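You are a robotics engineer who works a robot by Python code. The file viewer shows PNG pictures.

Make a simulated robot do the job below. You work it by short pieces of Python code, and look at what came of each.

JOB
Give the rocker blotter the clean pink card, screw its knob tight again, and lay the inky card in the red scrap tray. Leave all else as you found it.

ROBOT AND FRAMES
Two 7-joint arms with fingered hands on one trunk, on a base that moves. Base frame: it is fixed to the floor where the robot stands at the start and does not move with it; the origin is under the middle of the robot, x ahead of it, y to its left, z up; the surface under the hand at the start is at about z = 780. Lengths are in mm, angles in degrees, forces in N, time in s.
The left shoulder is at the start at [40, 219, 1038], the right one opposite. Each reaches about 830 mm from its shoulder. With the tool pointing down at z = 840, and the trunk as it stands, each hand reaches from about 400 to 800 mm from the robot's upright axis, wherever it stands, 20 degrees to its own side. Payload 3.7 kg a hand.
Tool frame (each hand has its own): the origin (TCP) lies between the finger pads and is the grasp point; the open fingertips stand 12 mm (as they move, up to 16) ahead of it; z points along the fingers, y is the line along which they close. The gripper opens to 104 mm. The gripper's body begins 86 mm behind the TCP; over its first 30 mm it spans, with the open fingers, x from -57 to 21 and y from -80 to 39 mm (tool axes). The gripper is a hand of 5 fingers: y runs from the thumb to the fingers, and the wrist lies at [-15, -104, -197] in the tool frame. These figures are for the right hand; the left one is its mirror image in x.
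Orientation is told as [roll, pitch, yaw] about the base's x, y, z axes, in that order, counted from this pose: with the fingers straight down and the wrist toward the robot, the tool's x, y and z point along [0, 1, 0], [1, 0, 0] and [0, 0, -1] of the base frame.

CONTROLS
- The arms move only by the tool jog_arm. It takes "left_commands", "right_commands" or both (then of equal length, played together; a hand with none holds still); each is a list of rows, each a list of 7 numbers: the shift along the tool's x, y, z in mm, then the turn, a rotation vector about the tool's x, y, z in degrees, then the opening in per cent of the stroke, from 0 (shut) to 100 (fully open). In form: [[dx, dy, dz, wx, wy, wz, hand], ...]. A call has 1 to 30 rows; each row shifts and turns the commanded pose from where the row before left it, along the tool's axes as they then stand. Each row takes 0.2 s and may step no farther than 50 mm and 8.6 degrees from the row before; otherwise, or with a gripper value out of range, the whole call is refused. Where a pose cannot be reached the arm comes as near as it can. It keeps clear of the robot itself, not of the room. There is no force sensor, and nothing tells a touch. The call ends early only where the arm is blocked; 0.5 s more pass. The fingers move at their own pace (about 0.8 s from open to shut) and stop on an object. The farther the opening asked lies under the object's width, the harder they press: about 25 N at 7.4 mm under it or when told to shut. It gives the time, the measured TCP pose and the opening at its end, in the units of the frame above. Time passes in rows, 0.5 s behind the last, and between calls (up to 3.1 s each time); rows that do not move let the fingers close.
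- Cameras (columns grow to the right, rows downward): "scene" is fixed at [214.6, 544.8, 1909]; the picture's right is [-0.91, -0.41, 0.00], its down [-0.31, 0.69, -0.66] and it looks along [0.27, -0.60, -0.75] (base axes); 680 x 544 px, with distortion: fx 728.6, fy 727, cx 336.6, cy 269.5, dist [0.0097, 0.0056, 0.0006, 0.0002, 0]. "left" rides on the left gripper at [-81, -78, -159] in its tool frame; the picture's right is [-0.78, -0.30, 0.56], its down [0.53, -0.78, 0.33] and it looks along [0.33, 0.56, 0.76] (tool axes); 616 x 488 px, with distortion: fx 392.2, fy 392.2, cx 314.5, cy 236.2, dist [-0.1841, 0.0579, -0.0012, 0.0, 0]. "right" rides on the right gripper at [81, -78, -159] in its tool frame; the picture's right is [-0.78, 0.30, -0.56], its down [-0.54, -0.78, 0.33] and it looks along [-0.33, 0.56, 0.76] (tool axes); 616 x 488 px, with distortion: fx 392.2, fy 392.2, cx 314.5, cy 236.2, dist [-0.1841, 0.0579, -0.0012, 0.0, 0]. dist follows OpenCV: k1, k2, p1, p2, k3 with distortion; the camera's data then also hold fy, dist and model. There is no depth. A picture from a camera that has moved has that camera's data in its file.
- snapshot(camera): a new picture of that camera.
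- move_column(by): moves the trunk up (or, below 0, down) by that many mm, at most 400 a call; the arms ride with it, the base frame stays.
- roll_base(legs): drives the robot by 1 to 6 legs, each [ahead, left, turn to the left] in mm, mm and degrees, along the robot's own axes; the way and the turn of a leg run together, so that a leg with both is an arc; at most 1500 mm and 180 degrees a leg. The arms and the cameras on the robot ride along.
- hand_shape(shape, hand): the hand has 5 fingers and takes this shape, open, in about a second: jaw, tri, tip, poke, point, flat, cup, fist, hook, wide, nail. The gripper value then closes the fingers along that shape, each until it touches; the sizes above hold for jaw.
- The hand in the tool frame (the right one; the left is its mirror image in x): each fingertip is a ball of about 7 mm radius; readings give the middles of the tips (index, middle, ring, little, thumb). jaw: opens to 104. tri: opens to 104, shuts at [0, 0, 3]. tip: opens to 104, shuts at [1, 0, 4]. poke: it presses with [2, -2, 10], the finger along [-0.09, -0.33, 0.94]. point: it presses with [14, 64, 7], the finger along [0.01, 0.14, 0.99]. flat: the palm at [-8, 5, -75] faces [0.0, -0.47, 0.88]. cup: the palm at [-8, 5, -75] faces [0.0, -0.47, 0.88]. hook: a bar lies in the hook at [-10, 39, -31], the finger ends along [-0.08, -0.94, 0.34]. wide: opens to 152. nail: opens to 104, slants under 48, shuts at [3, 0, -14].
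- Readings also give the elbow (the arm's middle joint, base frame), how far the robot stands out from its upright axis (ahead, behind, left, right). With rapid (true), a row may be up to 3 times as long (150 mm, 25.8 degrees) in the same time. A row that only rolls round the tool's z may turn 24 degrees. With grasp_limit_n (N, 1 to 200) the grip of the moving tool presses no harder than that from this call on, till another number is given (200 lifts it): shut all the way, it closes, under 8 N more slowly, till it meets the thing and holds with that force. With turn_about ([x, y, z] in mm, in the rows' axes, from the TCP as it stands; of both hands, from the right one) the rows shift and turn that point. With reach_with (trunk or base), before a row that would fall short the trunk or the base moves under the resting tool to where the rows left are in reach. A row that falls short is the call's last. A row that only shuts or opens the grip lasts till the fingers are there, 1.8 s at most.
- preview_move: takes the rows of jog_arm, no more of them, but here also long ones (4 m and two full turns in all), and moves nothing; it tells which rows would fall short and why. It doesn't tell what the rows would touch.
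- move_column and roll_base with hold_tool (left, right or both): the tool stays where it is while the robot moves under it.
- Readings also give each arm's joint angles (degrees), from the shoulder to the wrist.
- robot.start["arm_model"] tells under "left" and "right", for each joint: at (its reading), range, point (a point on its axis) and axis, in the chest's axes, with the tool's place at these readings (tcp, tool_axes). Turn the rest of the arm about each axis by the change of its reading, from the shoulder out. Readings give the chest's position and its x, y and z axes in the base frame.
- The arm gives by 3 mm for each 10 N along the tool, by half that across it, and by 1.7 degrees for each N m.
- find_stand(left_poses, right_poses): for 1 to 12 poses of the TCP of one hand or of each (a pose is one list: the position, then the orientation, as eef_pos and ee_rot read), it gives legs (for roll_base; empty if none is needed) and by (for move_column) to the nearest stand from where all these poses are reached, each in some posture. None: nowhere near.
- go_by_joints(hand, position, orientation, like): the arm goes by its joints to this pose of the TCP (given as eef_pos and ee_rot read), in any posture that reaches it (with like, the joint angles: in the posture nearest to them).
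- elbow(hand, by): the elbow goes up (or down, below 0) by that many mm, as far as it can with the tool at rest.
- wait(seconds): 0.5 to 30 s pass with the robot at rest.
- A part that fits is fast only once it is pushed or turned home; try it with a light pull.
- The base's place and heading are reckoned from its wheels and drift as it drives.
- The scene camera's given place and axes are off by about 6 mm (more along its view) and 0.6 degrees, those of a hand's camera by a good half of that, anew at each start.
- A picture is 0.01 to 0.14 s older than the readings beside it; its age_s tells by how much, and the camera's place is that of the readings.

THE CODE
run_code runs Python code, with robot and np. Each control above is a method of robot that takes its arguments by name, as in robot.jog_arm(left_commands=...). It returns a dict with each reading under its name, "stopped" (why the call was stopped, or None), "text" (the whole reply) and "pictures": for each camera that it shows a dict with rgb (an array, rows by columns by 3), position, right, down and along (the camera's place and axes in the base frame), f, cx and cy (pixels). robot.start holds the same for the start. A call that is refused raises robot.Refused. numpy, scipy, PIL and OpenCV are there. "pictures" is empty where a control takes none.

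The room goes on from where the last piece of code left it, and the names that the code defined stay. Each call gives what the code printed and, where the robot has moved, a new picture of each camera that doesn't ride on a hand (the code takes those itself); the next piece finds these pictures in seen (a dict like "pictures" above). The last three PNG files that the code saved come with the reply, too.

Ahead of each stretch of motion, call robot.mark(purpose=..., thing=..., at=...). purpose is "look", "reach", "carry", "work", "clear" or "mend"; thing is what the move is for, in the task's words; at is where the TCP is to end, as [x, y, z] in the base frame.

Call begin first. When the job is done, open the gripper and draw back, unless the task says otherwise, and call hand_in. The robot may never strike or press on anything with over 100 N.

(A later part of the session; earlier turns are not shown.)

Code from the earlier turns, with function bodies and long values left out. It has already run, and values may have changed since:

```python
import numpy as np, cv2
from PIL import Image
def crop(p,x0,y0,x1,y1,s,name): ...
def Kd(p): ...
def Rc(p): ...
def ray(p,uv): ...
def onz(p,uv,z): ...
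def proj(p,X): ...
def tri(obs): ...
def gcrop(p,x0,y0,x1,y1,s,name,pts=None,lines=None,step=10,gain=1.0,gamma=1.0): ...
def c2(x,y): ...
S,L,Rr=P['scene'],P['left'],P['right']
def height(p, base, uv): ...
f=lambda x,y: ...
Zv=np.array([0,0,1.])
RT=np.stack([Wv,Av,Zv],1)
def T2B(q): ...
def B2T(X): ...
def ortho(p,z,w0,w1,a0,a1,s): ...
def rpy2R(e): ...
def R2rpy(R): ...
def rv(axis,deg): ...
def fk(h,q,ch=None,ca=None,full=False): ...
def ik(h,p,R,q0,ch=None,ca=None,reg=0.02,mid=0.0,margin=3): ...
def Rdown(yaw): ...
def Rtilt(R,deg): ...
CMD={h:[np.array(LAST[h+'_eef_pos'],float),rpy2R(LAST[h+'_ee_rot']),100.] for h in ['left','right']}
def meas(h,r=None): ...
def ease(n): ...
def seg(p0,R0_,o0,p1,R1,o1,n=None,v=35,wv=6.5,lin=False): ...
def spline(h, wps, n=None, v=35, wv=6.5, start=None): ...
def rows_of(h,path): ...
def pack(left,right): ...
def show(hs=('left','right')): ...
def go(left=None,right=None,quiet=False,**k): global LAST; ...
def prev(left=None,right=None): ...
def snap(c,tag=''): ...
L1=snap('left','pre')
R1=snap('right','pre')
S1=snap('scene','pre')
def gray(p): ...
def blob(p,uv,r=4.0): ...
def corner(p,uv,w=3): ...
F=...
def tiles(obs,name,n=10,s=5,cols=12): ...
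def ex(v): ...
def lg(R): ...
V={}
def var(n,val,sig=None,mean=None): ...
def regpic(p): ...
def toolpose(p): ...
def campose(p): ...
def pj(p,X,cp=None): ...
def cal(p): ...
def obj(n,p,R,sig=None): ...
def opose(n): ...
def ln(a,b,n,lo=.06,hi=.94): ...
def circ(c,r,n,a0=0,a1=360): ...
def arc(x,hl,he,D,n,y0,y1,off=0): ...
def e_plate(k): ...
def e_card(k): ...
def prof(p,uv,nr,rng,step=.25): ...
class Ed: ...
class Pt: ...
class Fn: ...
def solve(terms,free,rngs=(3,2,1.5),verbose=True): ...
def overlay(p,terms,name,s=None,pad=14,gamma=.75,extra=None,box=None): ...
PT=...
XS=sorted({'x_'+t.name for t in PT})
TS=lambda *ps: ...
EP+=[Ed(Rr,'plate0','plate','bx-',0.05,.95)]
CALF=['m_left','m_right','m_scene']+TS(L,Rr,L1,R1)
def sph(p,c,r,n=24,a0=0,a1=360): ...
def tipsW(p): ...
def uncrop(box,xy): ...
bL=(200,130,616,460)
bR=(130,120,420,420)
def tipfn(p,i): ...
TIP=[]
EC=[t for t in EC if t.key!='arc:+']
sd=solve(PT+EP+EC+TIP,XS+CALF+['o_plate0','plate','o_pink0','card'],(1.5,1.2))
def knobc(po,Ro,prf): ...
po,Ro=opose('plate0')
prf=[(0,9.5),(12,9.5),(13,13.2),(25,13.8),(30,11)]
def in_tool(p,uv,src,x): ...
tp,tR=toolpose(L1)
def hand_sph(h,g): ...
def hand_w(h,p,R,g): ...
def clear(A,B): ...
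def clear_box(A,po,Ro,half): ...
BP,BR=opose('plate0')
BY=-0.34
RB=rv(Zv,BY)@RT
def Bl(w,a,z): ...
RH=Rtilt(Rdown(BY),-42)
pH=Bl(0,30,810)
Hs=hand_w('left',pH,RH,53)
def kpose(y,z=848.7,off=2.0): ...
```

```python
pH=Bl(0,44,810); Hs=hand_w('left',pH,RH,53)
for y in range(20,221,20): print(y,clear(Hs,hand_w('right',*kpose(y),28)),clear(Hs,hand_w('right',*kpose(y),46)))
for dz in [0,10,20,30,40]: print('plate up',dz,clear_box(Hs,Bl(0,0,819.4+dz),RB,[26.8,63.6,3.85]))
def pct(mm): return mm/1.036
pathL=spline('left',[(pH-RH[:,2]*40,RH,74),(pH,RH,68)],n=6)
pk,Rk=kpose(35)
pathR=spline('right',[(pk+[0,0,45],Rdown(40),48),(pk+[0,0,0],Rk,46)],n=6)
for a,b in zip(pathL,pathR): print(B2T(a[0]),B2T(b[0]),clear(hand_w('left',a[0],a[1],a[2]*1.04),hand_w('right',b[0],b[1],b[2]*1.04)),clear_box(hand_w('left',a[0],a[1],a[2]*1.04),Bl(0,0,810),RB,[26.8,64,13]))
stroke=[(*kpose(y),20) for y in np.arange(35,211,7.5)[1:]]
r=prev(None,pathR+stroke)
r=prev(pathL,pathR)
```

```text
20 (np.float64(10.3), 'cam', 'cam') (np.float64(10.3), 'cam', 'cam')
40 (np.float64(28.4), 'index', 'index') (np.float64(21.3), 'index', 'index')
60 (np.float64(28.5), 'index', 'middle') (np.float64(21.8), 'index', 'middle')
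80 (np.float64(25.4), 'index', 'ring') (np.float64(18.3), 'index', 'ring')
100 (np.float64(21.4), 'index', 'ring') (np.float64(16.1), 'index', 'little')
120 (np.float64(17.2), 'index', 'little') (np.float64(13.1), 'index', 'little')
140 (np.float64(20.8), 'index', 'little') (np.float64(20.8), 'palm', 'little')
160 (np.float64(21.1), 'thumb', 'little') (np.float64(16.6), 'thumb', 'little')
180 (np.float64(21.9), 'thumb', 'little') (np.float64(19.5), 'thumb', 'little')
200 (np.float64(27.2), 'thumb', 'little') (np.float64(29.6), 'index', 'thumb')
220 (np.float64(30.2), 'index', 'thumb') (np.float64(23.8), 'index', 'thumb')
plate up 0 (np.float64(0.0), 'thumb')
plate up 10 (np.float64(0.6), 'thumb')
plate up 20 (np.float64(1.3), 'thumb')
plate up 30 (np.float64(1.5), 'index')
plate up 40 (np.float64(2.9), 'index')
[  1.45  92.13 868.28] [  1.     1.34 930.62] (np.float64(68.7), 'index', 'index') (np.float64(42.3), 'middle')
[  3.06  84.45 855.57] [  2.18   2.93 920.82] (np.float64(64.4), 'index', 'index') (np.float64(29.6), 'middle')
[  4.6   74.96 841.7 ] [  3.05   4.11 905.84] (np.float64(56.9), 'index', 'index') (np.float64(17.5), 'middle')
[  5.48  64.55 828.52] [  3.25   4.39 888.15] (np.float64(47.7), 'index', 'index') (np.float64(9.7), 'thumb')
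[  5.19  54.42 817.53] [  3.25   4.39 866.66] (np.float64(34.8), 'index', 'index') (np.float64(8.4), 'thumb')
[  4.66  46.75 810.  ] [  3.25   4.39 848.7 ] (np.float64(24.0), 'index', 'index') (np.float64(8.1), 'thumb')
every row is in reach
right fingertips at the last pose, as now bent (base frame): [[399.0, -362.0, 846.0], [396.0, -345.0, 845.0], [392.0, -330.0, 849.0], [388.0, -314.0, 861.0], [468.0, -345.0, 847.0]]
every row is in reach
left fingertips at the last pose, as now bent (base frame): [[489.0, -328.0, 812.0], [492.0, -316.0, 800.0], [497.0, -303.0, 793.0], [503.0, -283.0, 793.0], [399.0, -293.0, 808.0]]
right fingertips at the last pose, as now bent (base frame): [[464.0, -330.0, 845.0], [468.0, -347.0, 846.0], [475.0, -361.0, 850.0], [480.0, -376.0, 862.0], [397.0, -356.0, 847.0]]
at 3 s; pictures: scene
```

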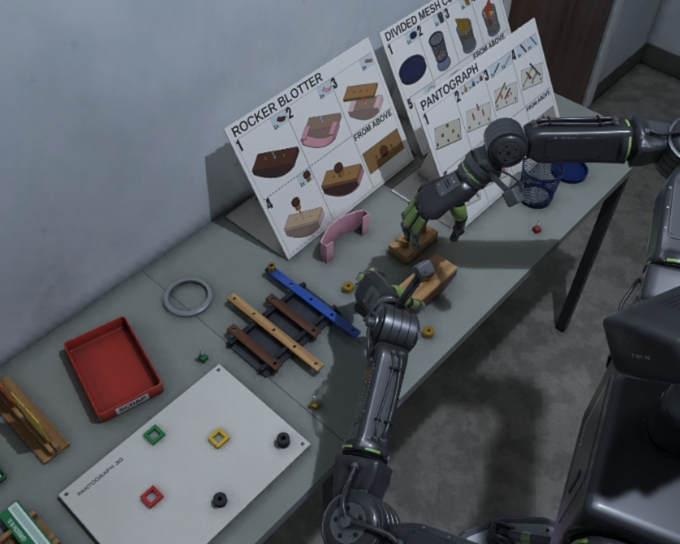

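```python
for h,ps in (('left',[L,L1]),('right',[Rr,R1])):
    d=np.mean([toolpose(p)[0]-p['cmd'][h][0] for p in ps],0); dr=np.mean([lg(toolpose(p)[1]@p['cmd'][h][1].T) for p in ps],0); print(h,d@RT,dr@RT,[ (toolpose(p)[0]-p['cmd'][h][0])@RT for p in ps])
    CMD[h][0]=CMD[h][0]+d; CMD[h][1]=ex(dr)@CMD[h][1]
pathL=spline('left',[(pH-RH[:,2]*40,RH,74),(pH,RH,66)],n=6)
pathR=spline('right',[(pk+[0,0,45],Rdown(40),48),(pk,Rk,44)],n=6)
r=go(pathL,pathR)
def both(tag='',s=2):
    a=snap('left',tag); b=snap('right',tag); regpic(a); regpic(b)
    for p,n in ((a,'l.png'),(b,'r.png')):
        g=(255*(p['rgb']/255.)**.8).astype(np.uint8); Image.fromarray(g).resize((616*s,488*s),Image.LANCZOS).save(n)
    return a,b
L2,R2=both('at grasp')
for h,p in (('left',L2),('right',R2)): print(h,(toolpose(p)[0]-CMD[h][0])@RT,lg(toolpose(p)[1]@CMD[h][1].T)@RT,p['rd'][h+'_fingertips'])
```

```text
left [-0.02 -0.11 -0.85] [-0.08  0.05  0.05] [array([ 0.42, -1.13, -0.94]), array([-0.46,  0.9 , -0.76])]
right [-0.8   0.51  0.55] [ 0.04 -0.08 -0.17] [array([-0.59,  0.15, -0.06]), array([-1.01,  0.86,  1.15])]
left T [  4.11  48.79 811.1 ] err [-0.55  2.04  1.1 ] rot err [ 0.1  -0.   -0.16] open 67.6 q [72.7, -8.2, -86.2, 75.5, 45.3, -43.1, 89.9]
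right T [  2.63   4.46 848.9 ] err [-0.63  0.07  0.2 ] rot err [0.16 0.12 0.2 ] open 45.9 q [-14.1, 116.7, -0.9, 120.0, 90.2, -28.3, 24.3]
left [-0.84  0.62  0.51] [ 0.06 -0.02 -0.16] [[-6.2, 40.6, 3.6], [11.1, 41.1, 3.9], [26.9, 41.7, -0.7], [42.3, 41.8, -12.1], [0.0, -42.4, 3.2]]
right [-0.48 -0.2  -0.15] [0.28 0.1  0.12] [[5.4, 30.0, 3.3], [-11.2, 29.4, 4.1], [-26.8, 31.0, 0.2], [-43.5, 32.1, -12.0], [-0.3, -30.0, 2.6]]
at 5 s; pictures: scene, l.png, r.png
```

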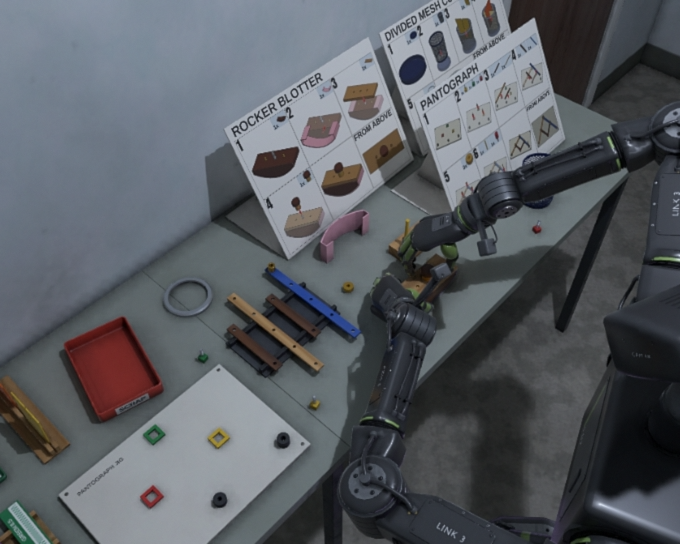

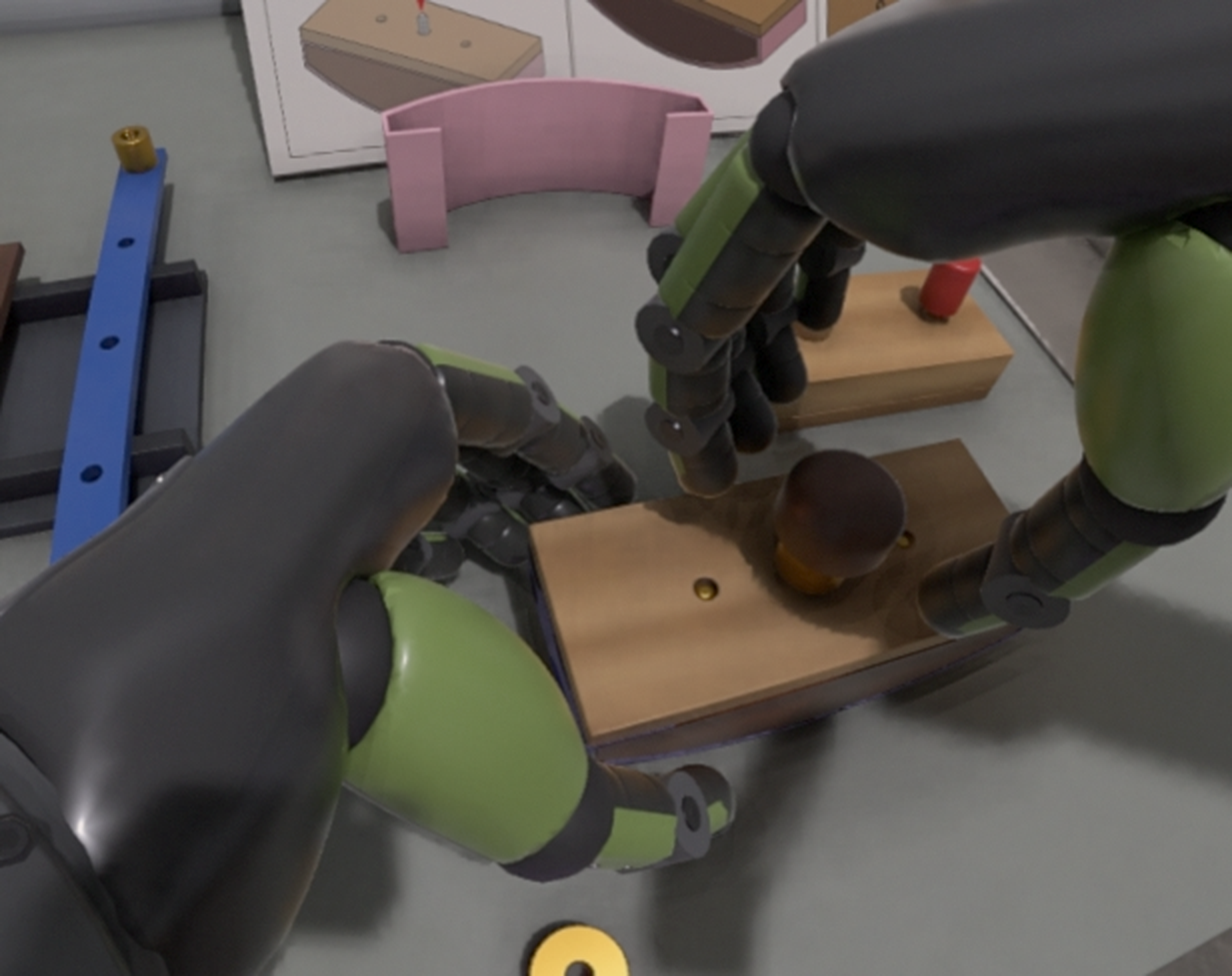

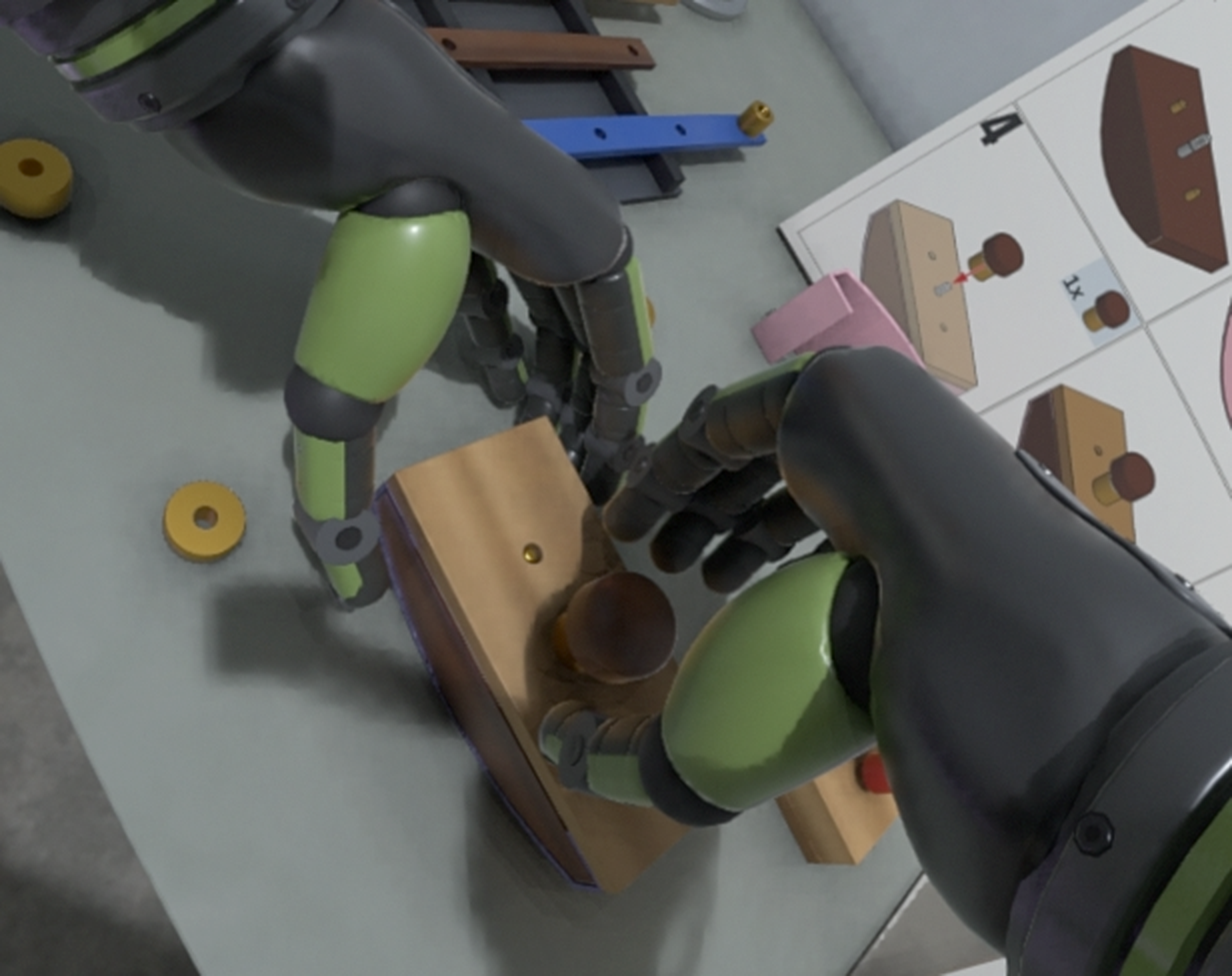

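```python
def setmask(p,poses,extra=(),grow=3):
    m=np.zeros(p['rgb'].shape[:2],np.uint8); o,R=campose(p); Ss=list(extra)
    for h,(tp,tR,g) in poses.items():
        C,r,n=hand_w(h,tp,tR,g); Ss+=[(c,rr) for c,rr,nm in zip(C,r,n) if not(h==p['cam'] and nm in('cam','wrist'))]
    for c,rr in Ss:
        Y=(c-o)@R
        if Y[2]<rr+grow+8 or np.hypot(Y[0],Y[1])/Y[2]>1.25: continue
        cv2.fillPoly(m,[np.round(pj(p,sph(p,c,rr+grow)[0])).astype(np.int32)],1)
    p['mask']=m
def hp(a,b): return {'left':(*toolpose(a),a['rd']['left_opening']),'right':(*toolpose(b),b['rd']['right_opening'])}
def autopts(p,names,r=4.5,maxd=3.5):
    out=[]; H,W=p['rgb'].shape[:2]
    for n in names:
        X=V['x_'+n]; o,R=campose(p); Y=(X-o)@R
        if Y[2]<50 or np.hypot(Y[0],Y[1])/Y[2]>1.2: continue
        uv=pj(p,X)[0]
        if not(9<uv[0]<W-10 and 9<uv[1]<H-10): continue
        if 'mask' in p and p['mask'][int(uv[1]),int(uv[0])]: continue
        q=blob(p,uv,max(3.5,3.0*p['f']/Y[2]+1.5))
        if np.all(np.isfinite(q)) and np.hypot(*(np.array(q)-uv))<maxd: out.append(Pt(p,n,q,.35))
    return out
HOLES=[n for n in F if F[n][0]=='b']
def knob_s(po,Ro): return [(po+Ro[:,2]*z,r) for z,r in [(4,9),(12,10),(20,14.5),(24,14.5)]]
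for p in (L2,R2): setmask(p,hp(L2,R2),knob_s(BP,BR),2)
PT2=autopts(L2,HOLES)+autopts(R2,HOLES); print([(t.name,t.p['cam']) for t in PT2])
EP2=[Ed(p,'plate0','plate',k) for p in (L2,R2) for k in ['tx+','tx-','ty+','ty-','h+']]+[Ed(R2,'plate0','plate','bx-'),Ed(L2,'plate0','plate','bx-')]
EC2=[Ed(L2,'pink0','card',k) for k in ['tip:+','tip:-','tab:-+','cor2:+']]+[Ed(L2,'pink0','card','arci:-',.22,.8)]
CALF+=TS(L2,R2)
solve(PT2+EP2,TS(L2,R2),(3,2))
sd=solve(PT+PT2+EP+EP2+EC+EC2+TIP,XS+CALF+['o_plate0','plate','o_pink0','card'],(1.5,1.2))
for n in CALF+['o_plate0','plate','o_pink0','card']: print(n,V[n],sd[n])
BP,BR=opose('plate0'); print(B2T(BP),B2T(opose('pink0')[0]))
for h,p in (('left',L2),('right',R2)): print(h,'rel',(toolpose(p)[0]-[BP[0],BP[1],0])@RB,'vs cmd',(toolpose(p)[0]-CMD[h][0])@RT)
print((pk-[BP[0],BP[1],0])@RB)
overlay(L2,EP2,'a.png'); overlay(R2,EP2,'b.png')
```

```text
[('b2', 'left'), ('b3', 'left'), ('b4', 'left'), ('wA', 'right'), ('wB', 'right'), ('b3', 'right'), ('b4', 'right'), ('br', 'right'), ('br2', 'right')]
n 183 median px 0.151 rms 0.343
n 847 median px 0.113 rms 0.321
m_left [-0.4   4.29  2.9  -0.21  0.27  0.08] [0.57 0.5  0.52 0.12 0.13 0.1 ]
m_right [ 3.29 -3.03 -4.56  0.18  0.28  0.25] [0.64 0.54 0.63 0.13 0.13 0.11]
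m_scene [ 0.48  2.9  -1.29 -0.47 -0.02  0.29] [4.63 5.01 5.18 0.21 0.2  0.2 ]
t1 [-0.13  0.13 -0.29  0.    0.01  0.  ] [0.57 0.58 0.61 0.07 0.08 0.07]
t2 [ 0.13 -0.31 -0.33  0.02 -0.01 -0.04] [0.45 0.47 0.48 0.07 0.06 0.05]
t3 [ 0.04 -0.74 -0.12 -0.01 -0.08 -0.  ] [0.36 0.38 0.42 0.06 0.06 0.06]
t4 [-0.09  0.68 -0.32 -0.05  0.06  0.06] [0.38 0.37 0.39 0.07 0.07 0.05]
t6 [ 0.3  -0.16  0.91  0.04  0.09  0.02] [0.39 0.39 0.45 0.06 0.06 0.06]
t7 [ 0.11  0.49  0.27  0.02 -0.05 -0.03] [0.37 0.39 0.44 0.07 0.06 0.05]
o_plate0 [ 0.56 -1.49 -1.31 -0.03 -0.42 -0.33] [0.46 0.42 0.63 0.15 0.26 0.11]
plate [63.72 26.83  7.81 27.94  3.03] [0.17 0.09 0.12 0.09 0.03]
o_pink0 [-2.29 -1.79 -2.51 -0.95 -0.39  0.05] [3.15 0.6  0.88 0.17 0.46 0.16]
card [64.11 26.32 15.13 35.55 20.29  1.92] [0.19 3.   0.61 0.59 0.1  0.45]
[  4.56   2.51 822.69] [198.01  16.21 805.71]
left rel [ -0.67  44.81 811.42] vs cmd [-0.5   0.57  1.42]
right rel [ -1.86   2.16 848.83] vs cmd [-0.54  0.3   0.13]
[ -1.32   1.87 848.7 ]
at 5 s; pictures: a.png, b.png
```

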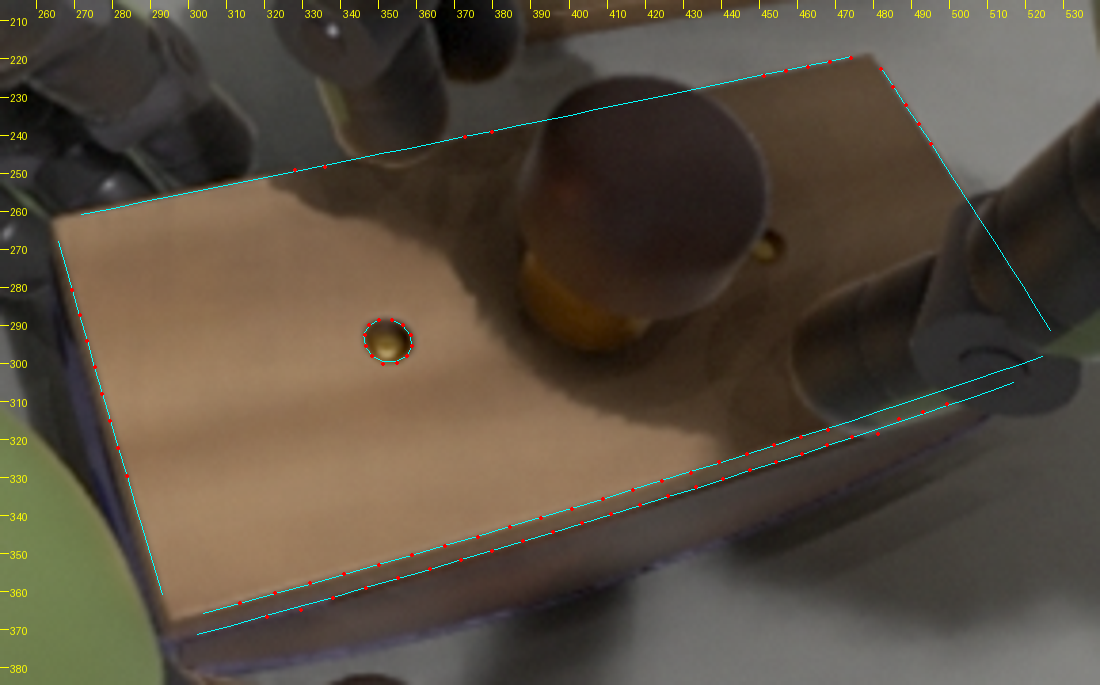

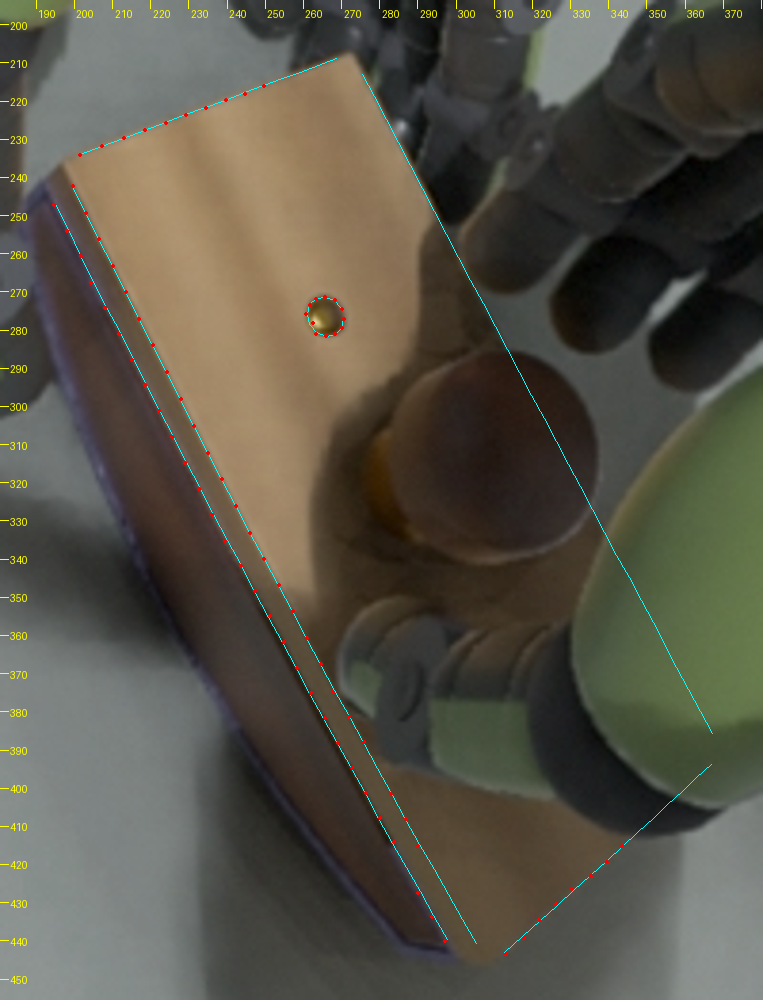

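```python
CMD['left'][0]=toolpose(L2)[0]; CMD['right'][0]=toolpose(R2)[0]
pH=Bl(0,44.5,809.4)
pk,Rk=kpose(35,848.3,2.8)
robot.mark(purpose='reach',thing='rocker blotter body and knob',at=[float(x) for x in pH])
r=go([(pH,RH,58),(pH,RH,42),(pH,RH,42),(pH,RH,42)],[(pk,Rk,40),(pk,Rk,34),(pk,Rk,16),(pk,Rk,16)])
L3,R3=both('closed'); print(r['left_fingertips'],r['right_fingertips'])
```

```text
left T [  4.99  45.19 808.9 ] err [ 0.16 -1.82 -0.5 ] rot err [ 0.1  -0.   -0.16] open 48.2 q [72.4, -8.4, -86.3, 75.1, 45.1, -42.9, 89.9]
right T [  3.07   4.39 848.9 ] err [ 0.11 -0.41  0.6 ] rot err [0.16 0.12 0.2 ] open 20.7 q [-14.3, 116.7, -0.7, 119.8, 90.3, -28.3, 24.1]
[[-6.0, 33.9, 4.2], [10.4, 33.7, 4.7], [27.0, 27.6, 0.5], [42.1, 28.8, -11.9], [0.5, -29.6, 2.8]] [[5.8, 17.5, 3.8], [-10.8, 18.2, 3.5], [-27.0, 12.5, -0.2], [-41.3, 15.3, -11.9], [-0.3, -16.9, 2.1]]
at 8 s; pictures: scene, l.png, r.png
```

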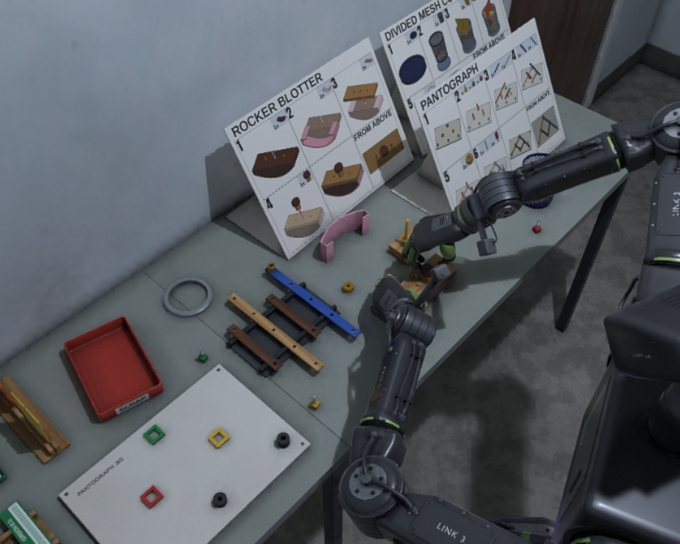

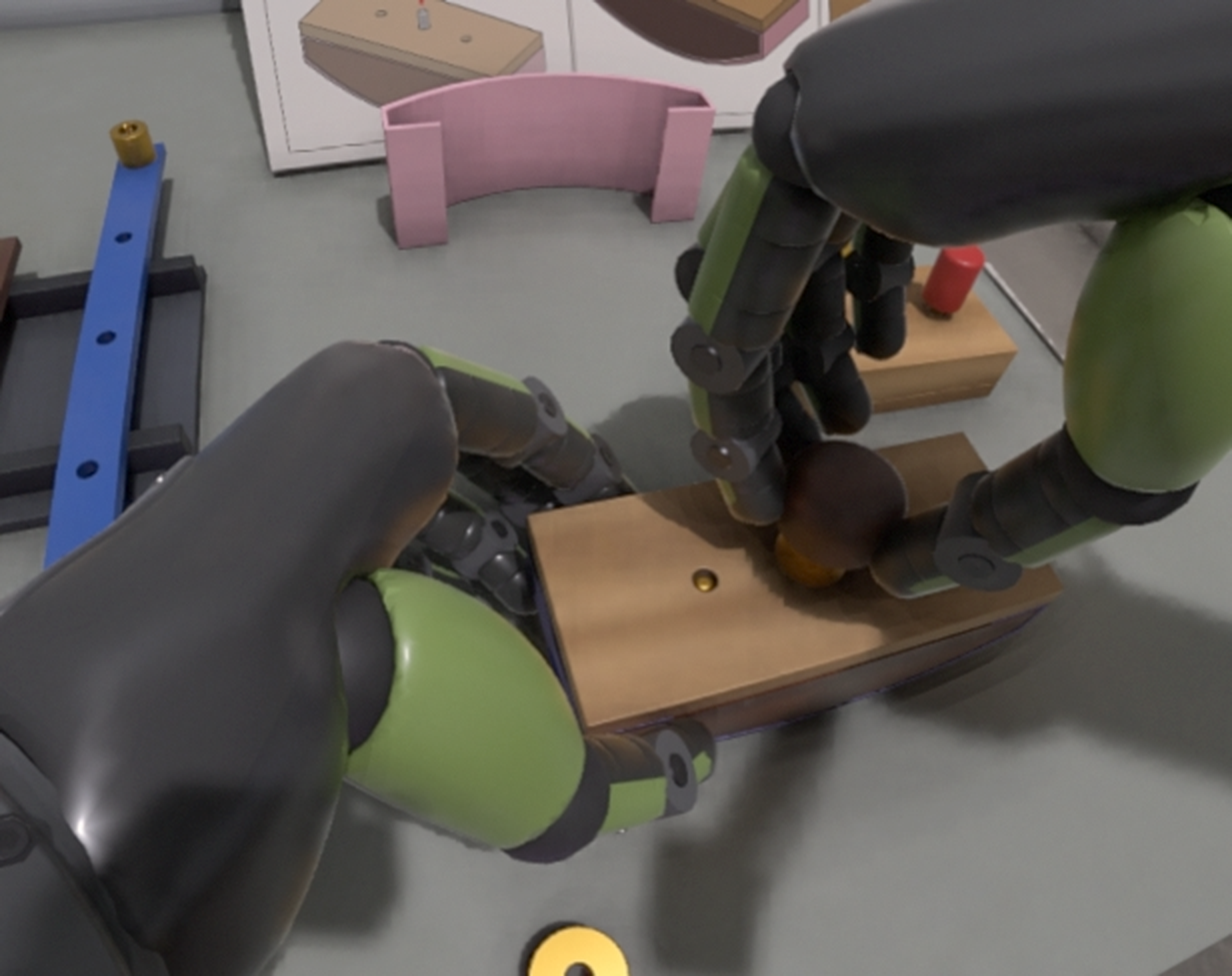

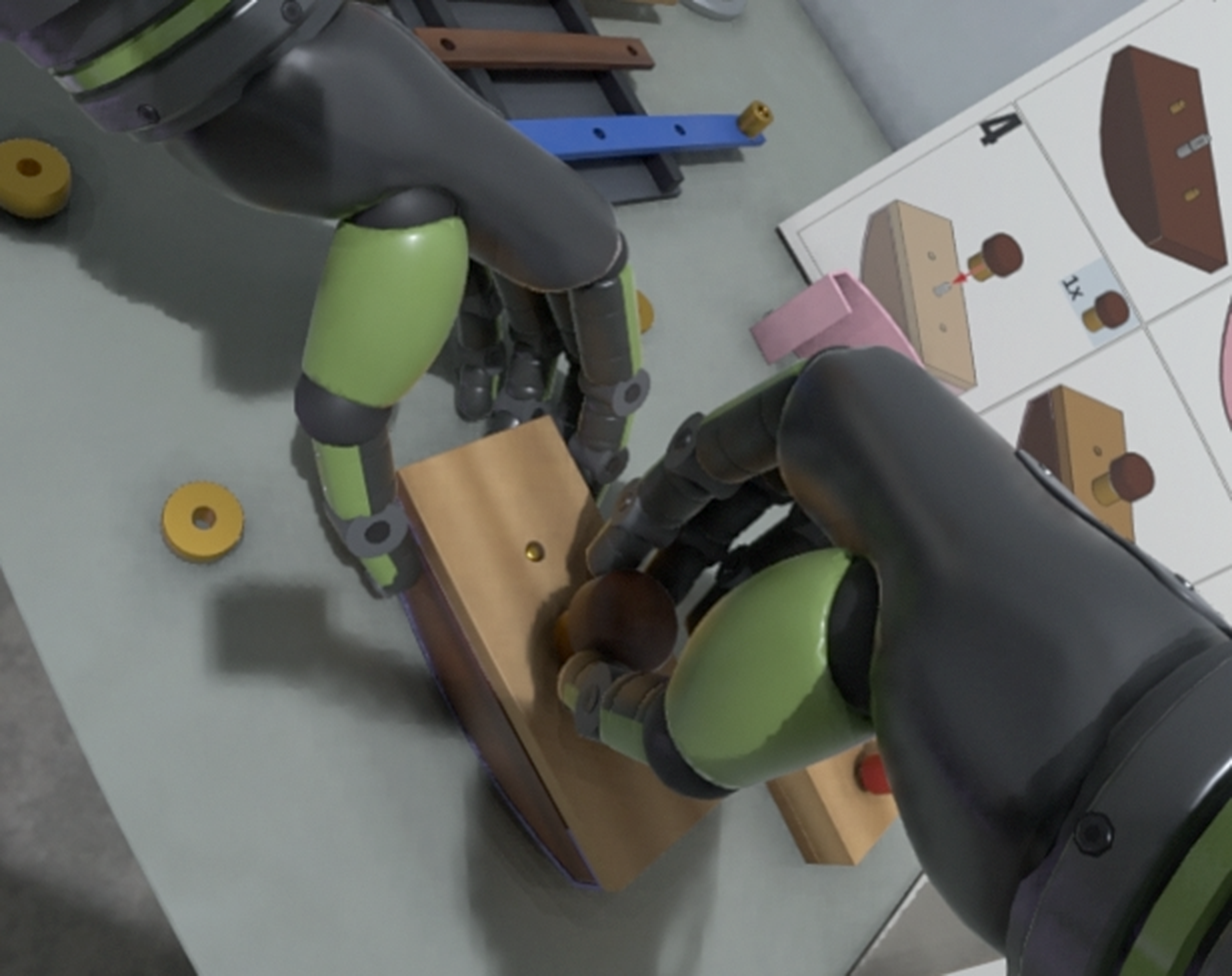

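```python
KC=Bl(0.5,0,0)
def kpose(y,z,off=2.6):
    R=Rdown(y); return KC+[0,0,z]+R[:,0]*off,R
def kstroke(y0,y1,z0,z1,o,step=7.5):
    n=int(np.ceil(abs(y1-y0)/step)); return [(*kpose(y0+(y1-y0)*t,z0+(z1-z0)*t),o) for t in np.arange(1,n+1)/n]
robot.mark(purpose='work',thing='unscrew the knob',at=[float(x) for x in kpose(125,849)[0]])
r=go(None,kstroke(35,125,848.3,848.8,16)); show(['left'])
L4,R4=both('q1'); print(r['left_fingertips'],r['right_fingertips'])
```

```text
right T [  1.2    1.77 849.2 ] err [-1.73  0.75  0.4 ] rot err [0.47 0.21 0.3 ] open 15.9 q [-56.0, 120.6, 40.4, 81.9, 147.7, -79.9, -103.5]
left T [  6.39  48.6  809.7 ] err [1.56 1.59 0.3 ] rot err [0.1  0.4  0.44] open 48.7 q [72.4, -8.4, -86.2, 74.9, 44.9, -43.3, 90.3]
[[-5.7, 34.8, 3.7], [11.3, 35.3, 4.7], [27.0, 27.6, 0.5], [42.1, 28.8, -11.9], [-0.4, -27.7, 3.2]] [[6.6, 10.5, 2.9], [-10.9, 15.9, 4.7], [-26.4, 9.9, 1.2], [-41.8, 12.2, -11.9], [6.1, -9.3, 1.3]]
at 11 s; pictures: scene, l.png, r.png
```

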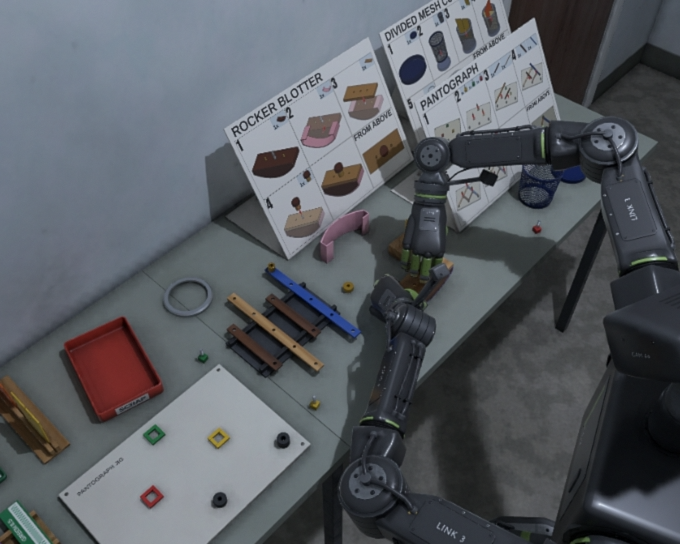

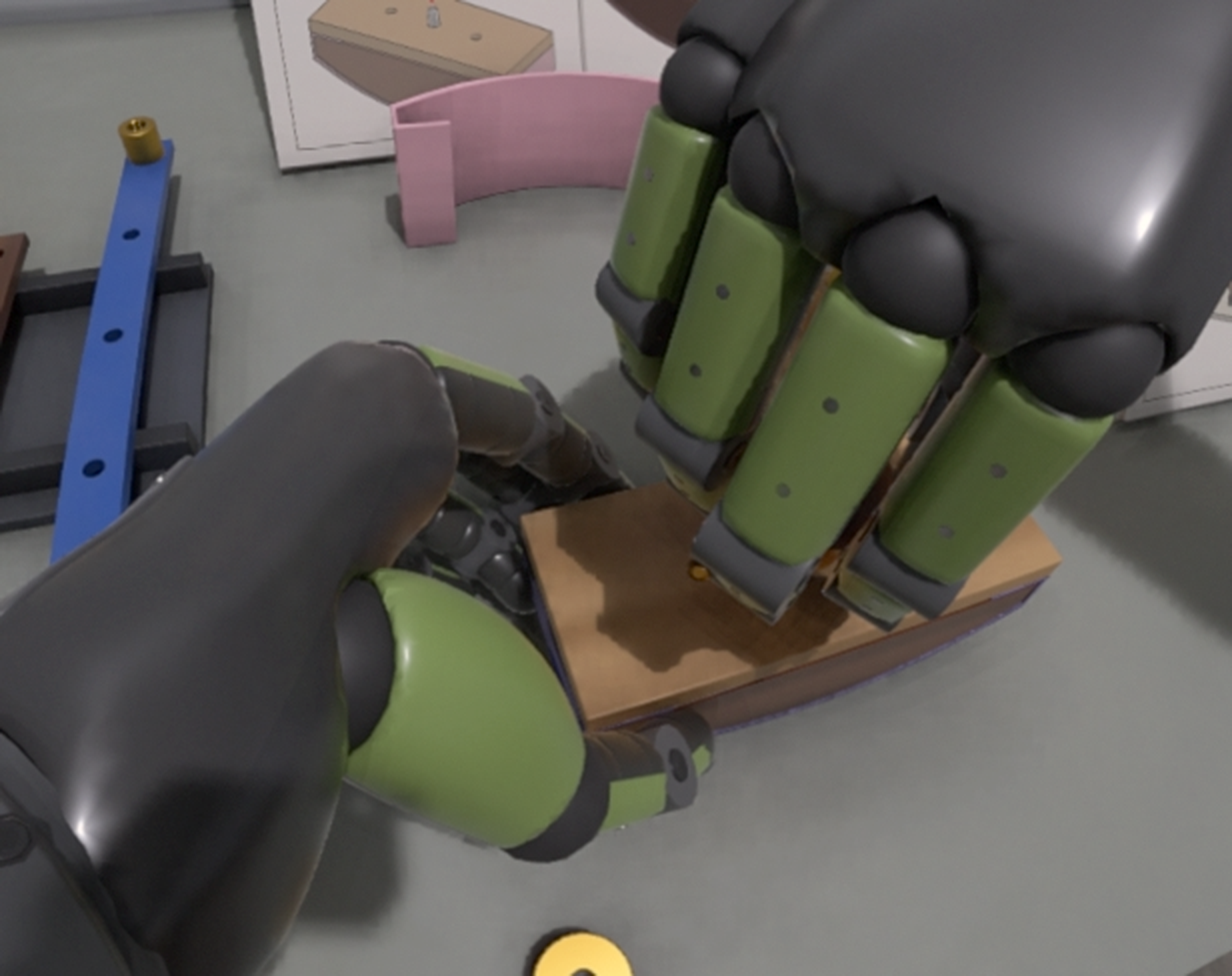

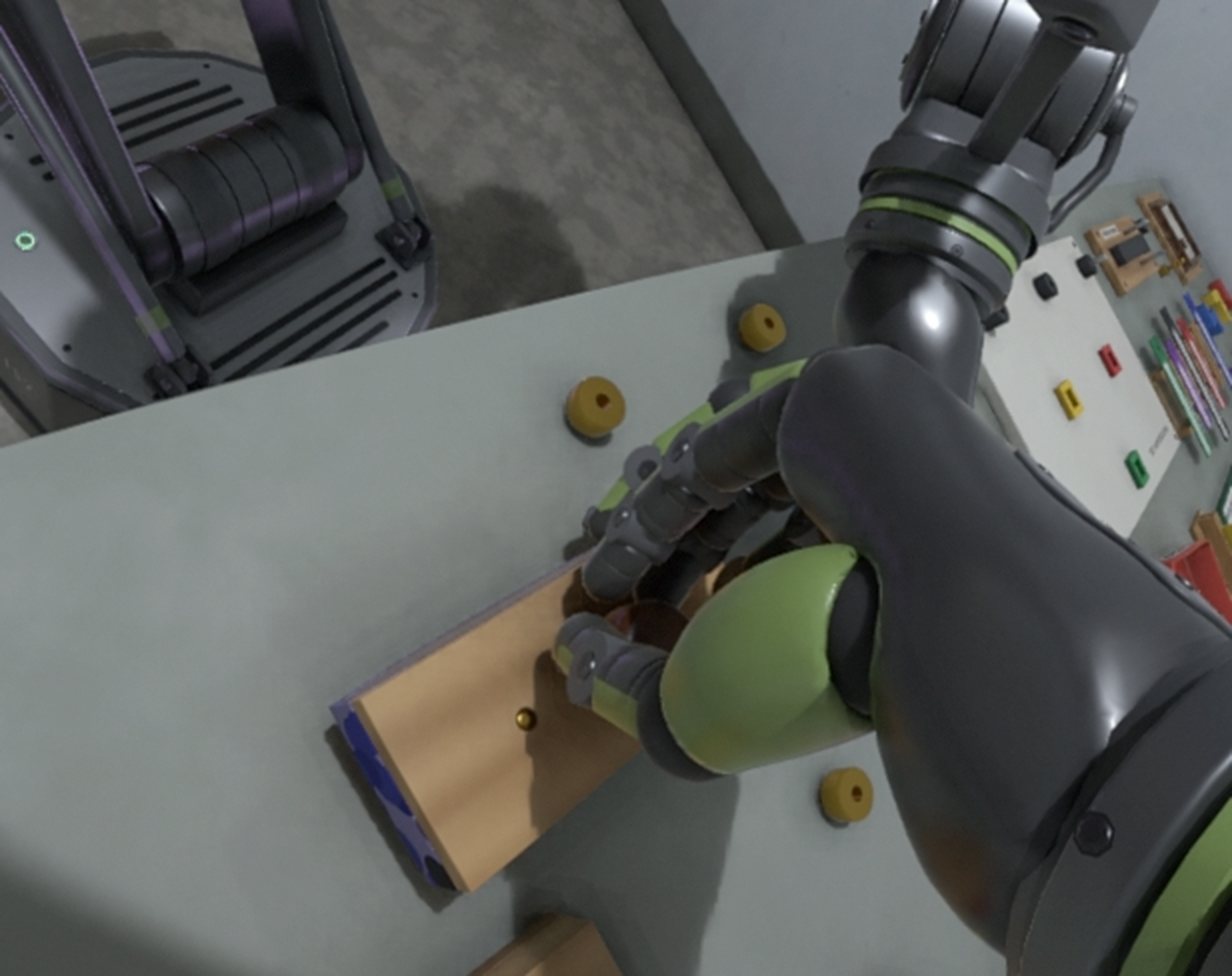

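```python
def fit_plate(name,pics,init,keys=('tx+','tx-','ty+','ty-','h+','h-'),extra_mask=None,freecam=True,rngs=(6,4,2.5,1.5),knob=True,more=()):
    obj(name,*init,[10]*3+[5]*3)
    pa={p['cam']:p for p in pics}
    E=[Ed(p,name,'plate',k) for p in pics for k in keys]; Q=[]
    for p in pics:
        poses={h:((*toolpose(pa[h]),pa[h]['rd'][h+'_opening']) if h in pa else (*meas(h,p['rd']),p['rd'][h+'_opening'])) for h in('left','right')}
        setmask(p,poses,knob_s(*init) if knob else (),2); Q+=autopts(p,HOLES)
    sd=solve(E+Q+list(more),['o_'+name]+(TS(*pics) if freecam else []),rngs)
    p_,R_=opose(name); print(name,'pos',B2T(p_),'rot',lg(RT.T@R_),'sd',sd['o_'+name],len(Q)); return E
E3=fit_plate('pl3',[L3,R3],(BP,BR)); E4=fit_plate('pl4',[L4,R4],(BP,BR))
for nm,a,b in (('pl3',L3,R3),('pl4',L4,R4)):
    p_,R_=opose(nm); tp,tR=toolpose(b); print('knob in right tool',tR.T@(p_+R_[:,2]*22-tp), 'R tcp',B2T(tp),'L tcp',B2T(toolpose(a)[0]))
overlay(R4,E4,'a.png',extra=[sph(R4,c,7)[0] for c in tipsW(R4)]+knobc(*opose('pl4'),[(0,8.5),(17,14),(27,14)])); overlay(L4,E4,'b.png')
```

```text
n 106 median px 0.259 rms 0.605
pl3 pos [  4.94   2.53 822.87] rot [-0.53 -0.49 -2.78] sd [0.22 0.16 0.34 0.25 0.31 0.14] 9
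n 53 median px 0.153 rms 0.45
pl4 pos [  4.57   2.34 816.61] rot [-8.16  0.86  1.7 ] sd [0.28 0.36 1.01 1.02 0.75 0.19] 5
knob in right tool [-2.46  0.33  4.36] R tcp [  3.08   4.54 849.23] L tcp [  4.91  46.92 808.5 ]
knob in right tool [-4.96  0.25  9.33] R tcp [  0.99   2.34 847.71] L tcp [  7.09  48.13 808.27]
at 11 s; pictures: a.png, b.png
```

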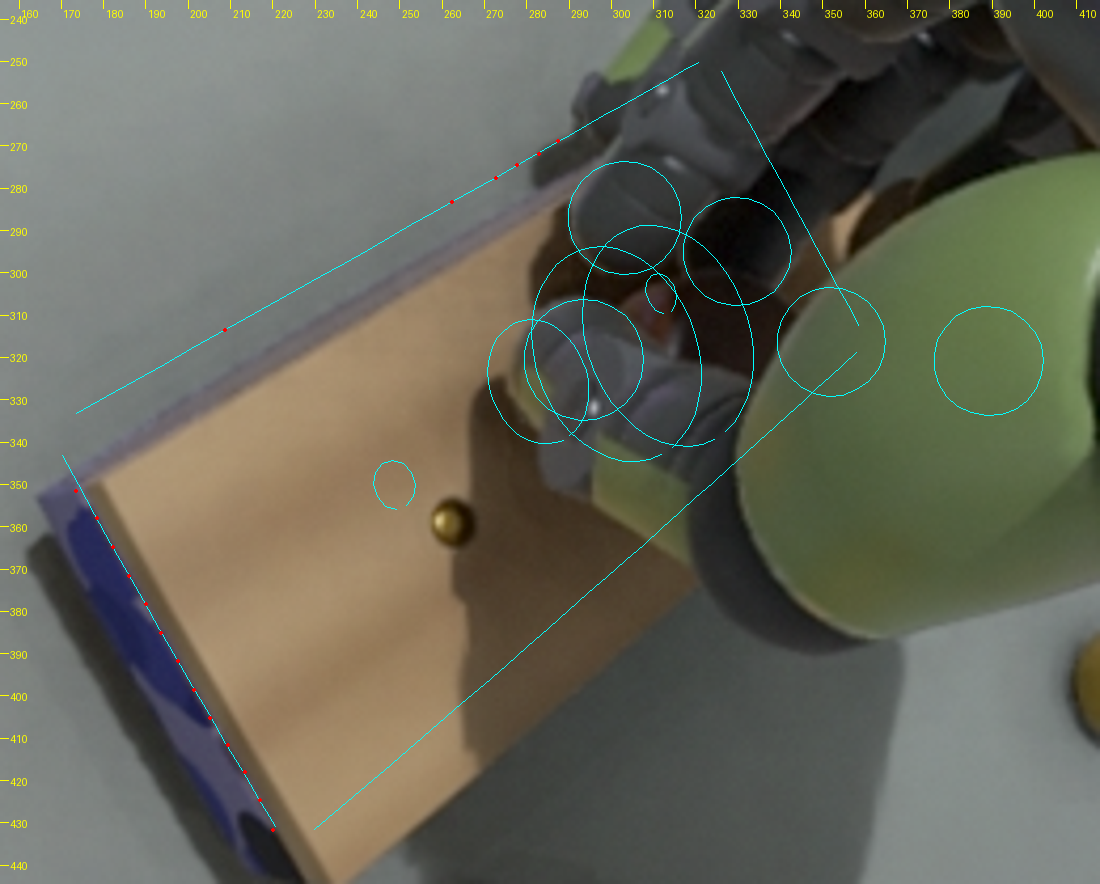

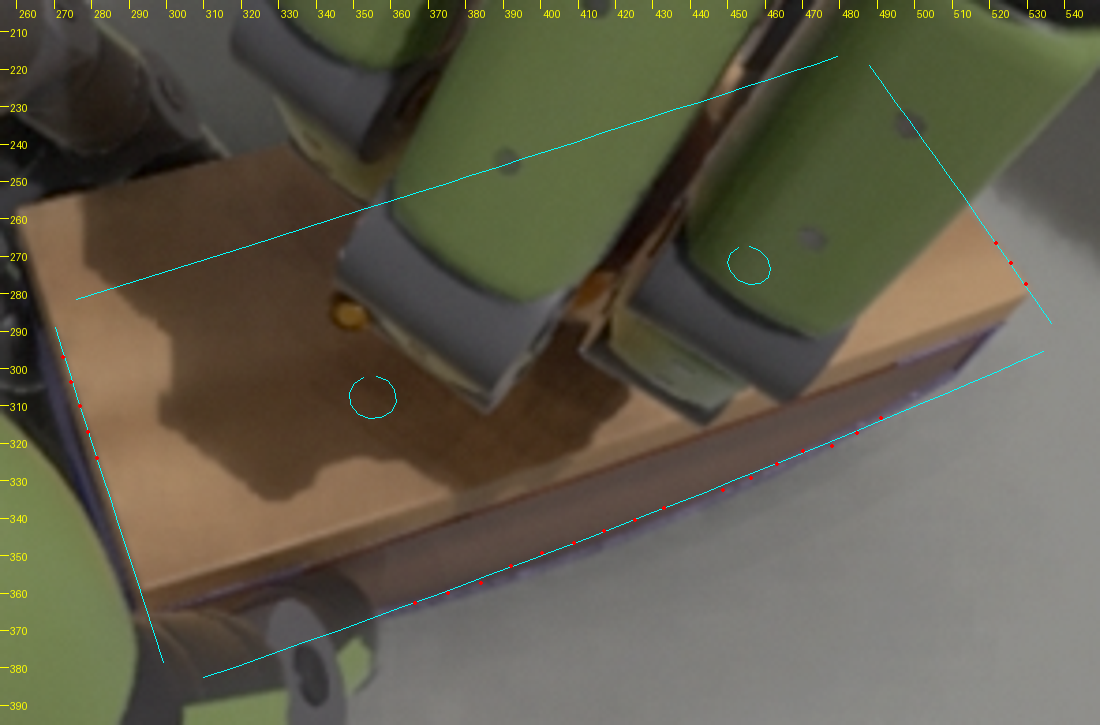

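```python
def lp(o,f):
    def g():
        p_,R_=opose(o); return p_+R_@np.array(f() if callable(f) else f,float)
    return g
def plpt(k):
    def f():
        hl,hw,T,ho,hr=V['plate']
        return {'fl':[hw,hl,0],'nl':[-hw,hl,0],'fr':[hw,-hl,0],'nr':[-hw,-hl,0],'h+':[0,ho,0],'h-':[0,-ho,0],'h0':[0,0,0]}[k]
    return f
def seed(name,init,picks,ptf=plpt):
    obj(name,*init,[30]*3+[20]*3)
    solve([Pt(p,k,uv,1.0,lp(name,ptf(k))) for p,k,uv in picks],['o_'+name],(1,)); return opose(name)
for p in (L4,R4): V['t%d'%p['id']][:]=0
i4=seed('pl4',(BP,BR),[(L4,'fl',(261,257.5)),(L4,'nl',(292,359.5)),(L4,'nr',(530,280.5)),(L4,'h+',(348.5,285.5)),(R4,'nr',(178.5,349)),(R4,'fr',(234.5,445)),(R4,'h-',(262,359))])
E4=fit_plate('pl4',[L4,R4],i4,rngs=(2,1.5,1.2))
for p in (L3,R3): V['t%d'%p['id']][:]=0
i3=seed('pl3',(BP,BR),[(L3,'fl',c2(528,514)),(L3,'nl',c2(587,726)),(L3,'nr',c2(1062,586)),(L3,'h+',c2(705,580)),(R3,'nl',c2(398,470)),(R3,'fl',c2(550,415)),(R3,'h+',c2(534,551))])
E3=fit_plate('pl3',[L3,R3],i3,rngs=(2,1.5,1.2))
for nm,a,b in (('pl3',L3,R3),('pl4',L4,R4)):
    p_,R_=opose(nm); tp,tR=toolpose(b); print('knob in right tool',tR.T@(p_+R_[:,2]*22-tp), 'R tcp',B2T(tp),'L tcp',B2T(toolpose(a)[0]))
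overlay(R4,E4,'a.png',extra=[sph(R4,c,7)[0] for c in tipsW(R4)]+knobc(*opose('pl4'),[(0,8.5),(17,14),(27,14)])); overlay(L3,E3,'b.png',extra=[sph(L3,c,7)[0] for c in tipsW(R3)]+knobc(*opose('pl3'),[(0,8.5),(17,14),(27,14)]))
```

```text
n 14 median px 0.514 rms 0.643
n 107 median px 0.089 rms 0.248
pl4 pos [ 12.06   4.48 823.99] rot [-2.09  2.02  1.84] sd [0.24 0.25 0.35 0.24 0.32 0.11] 5
n 14 median px 0.365 rms 0.49
n 120 median px 0.077 rms 0.187
pl3 pos [  5.86   2.57 822.7 ] rot [-0.17 -0.33 -0.85] sd [0.2  0.15 0.33 0.21 0.21 0.11] 9
knob in right tool [-3.07  1.06  4.38] R tcp [  3.1    4.52 849.1 ] L tcp [  4.8   46.98 808.66]
knob in right tool [-11.62  -3.5    2.42] R tcp [  1.32   1.41 848.4 ] L tcp [  6.93  48.27 808.3 ]
at 11 s; pictures: a.png, b.png
```

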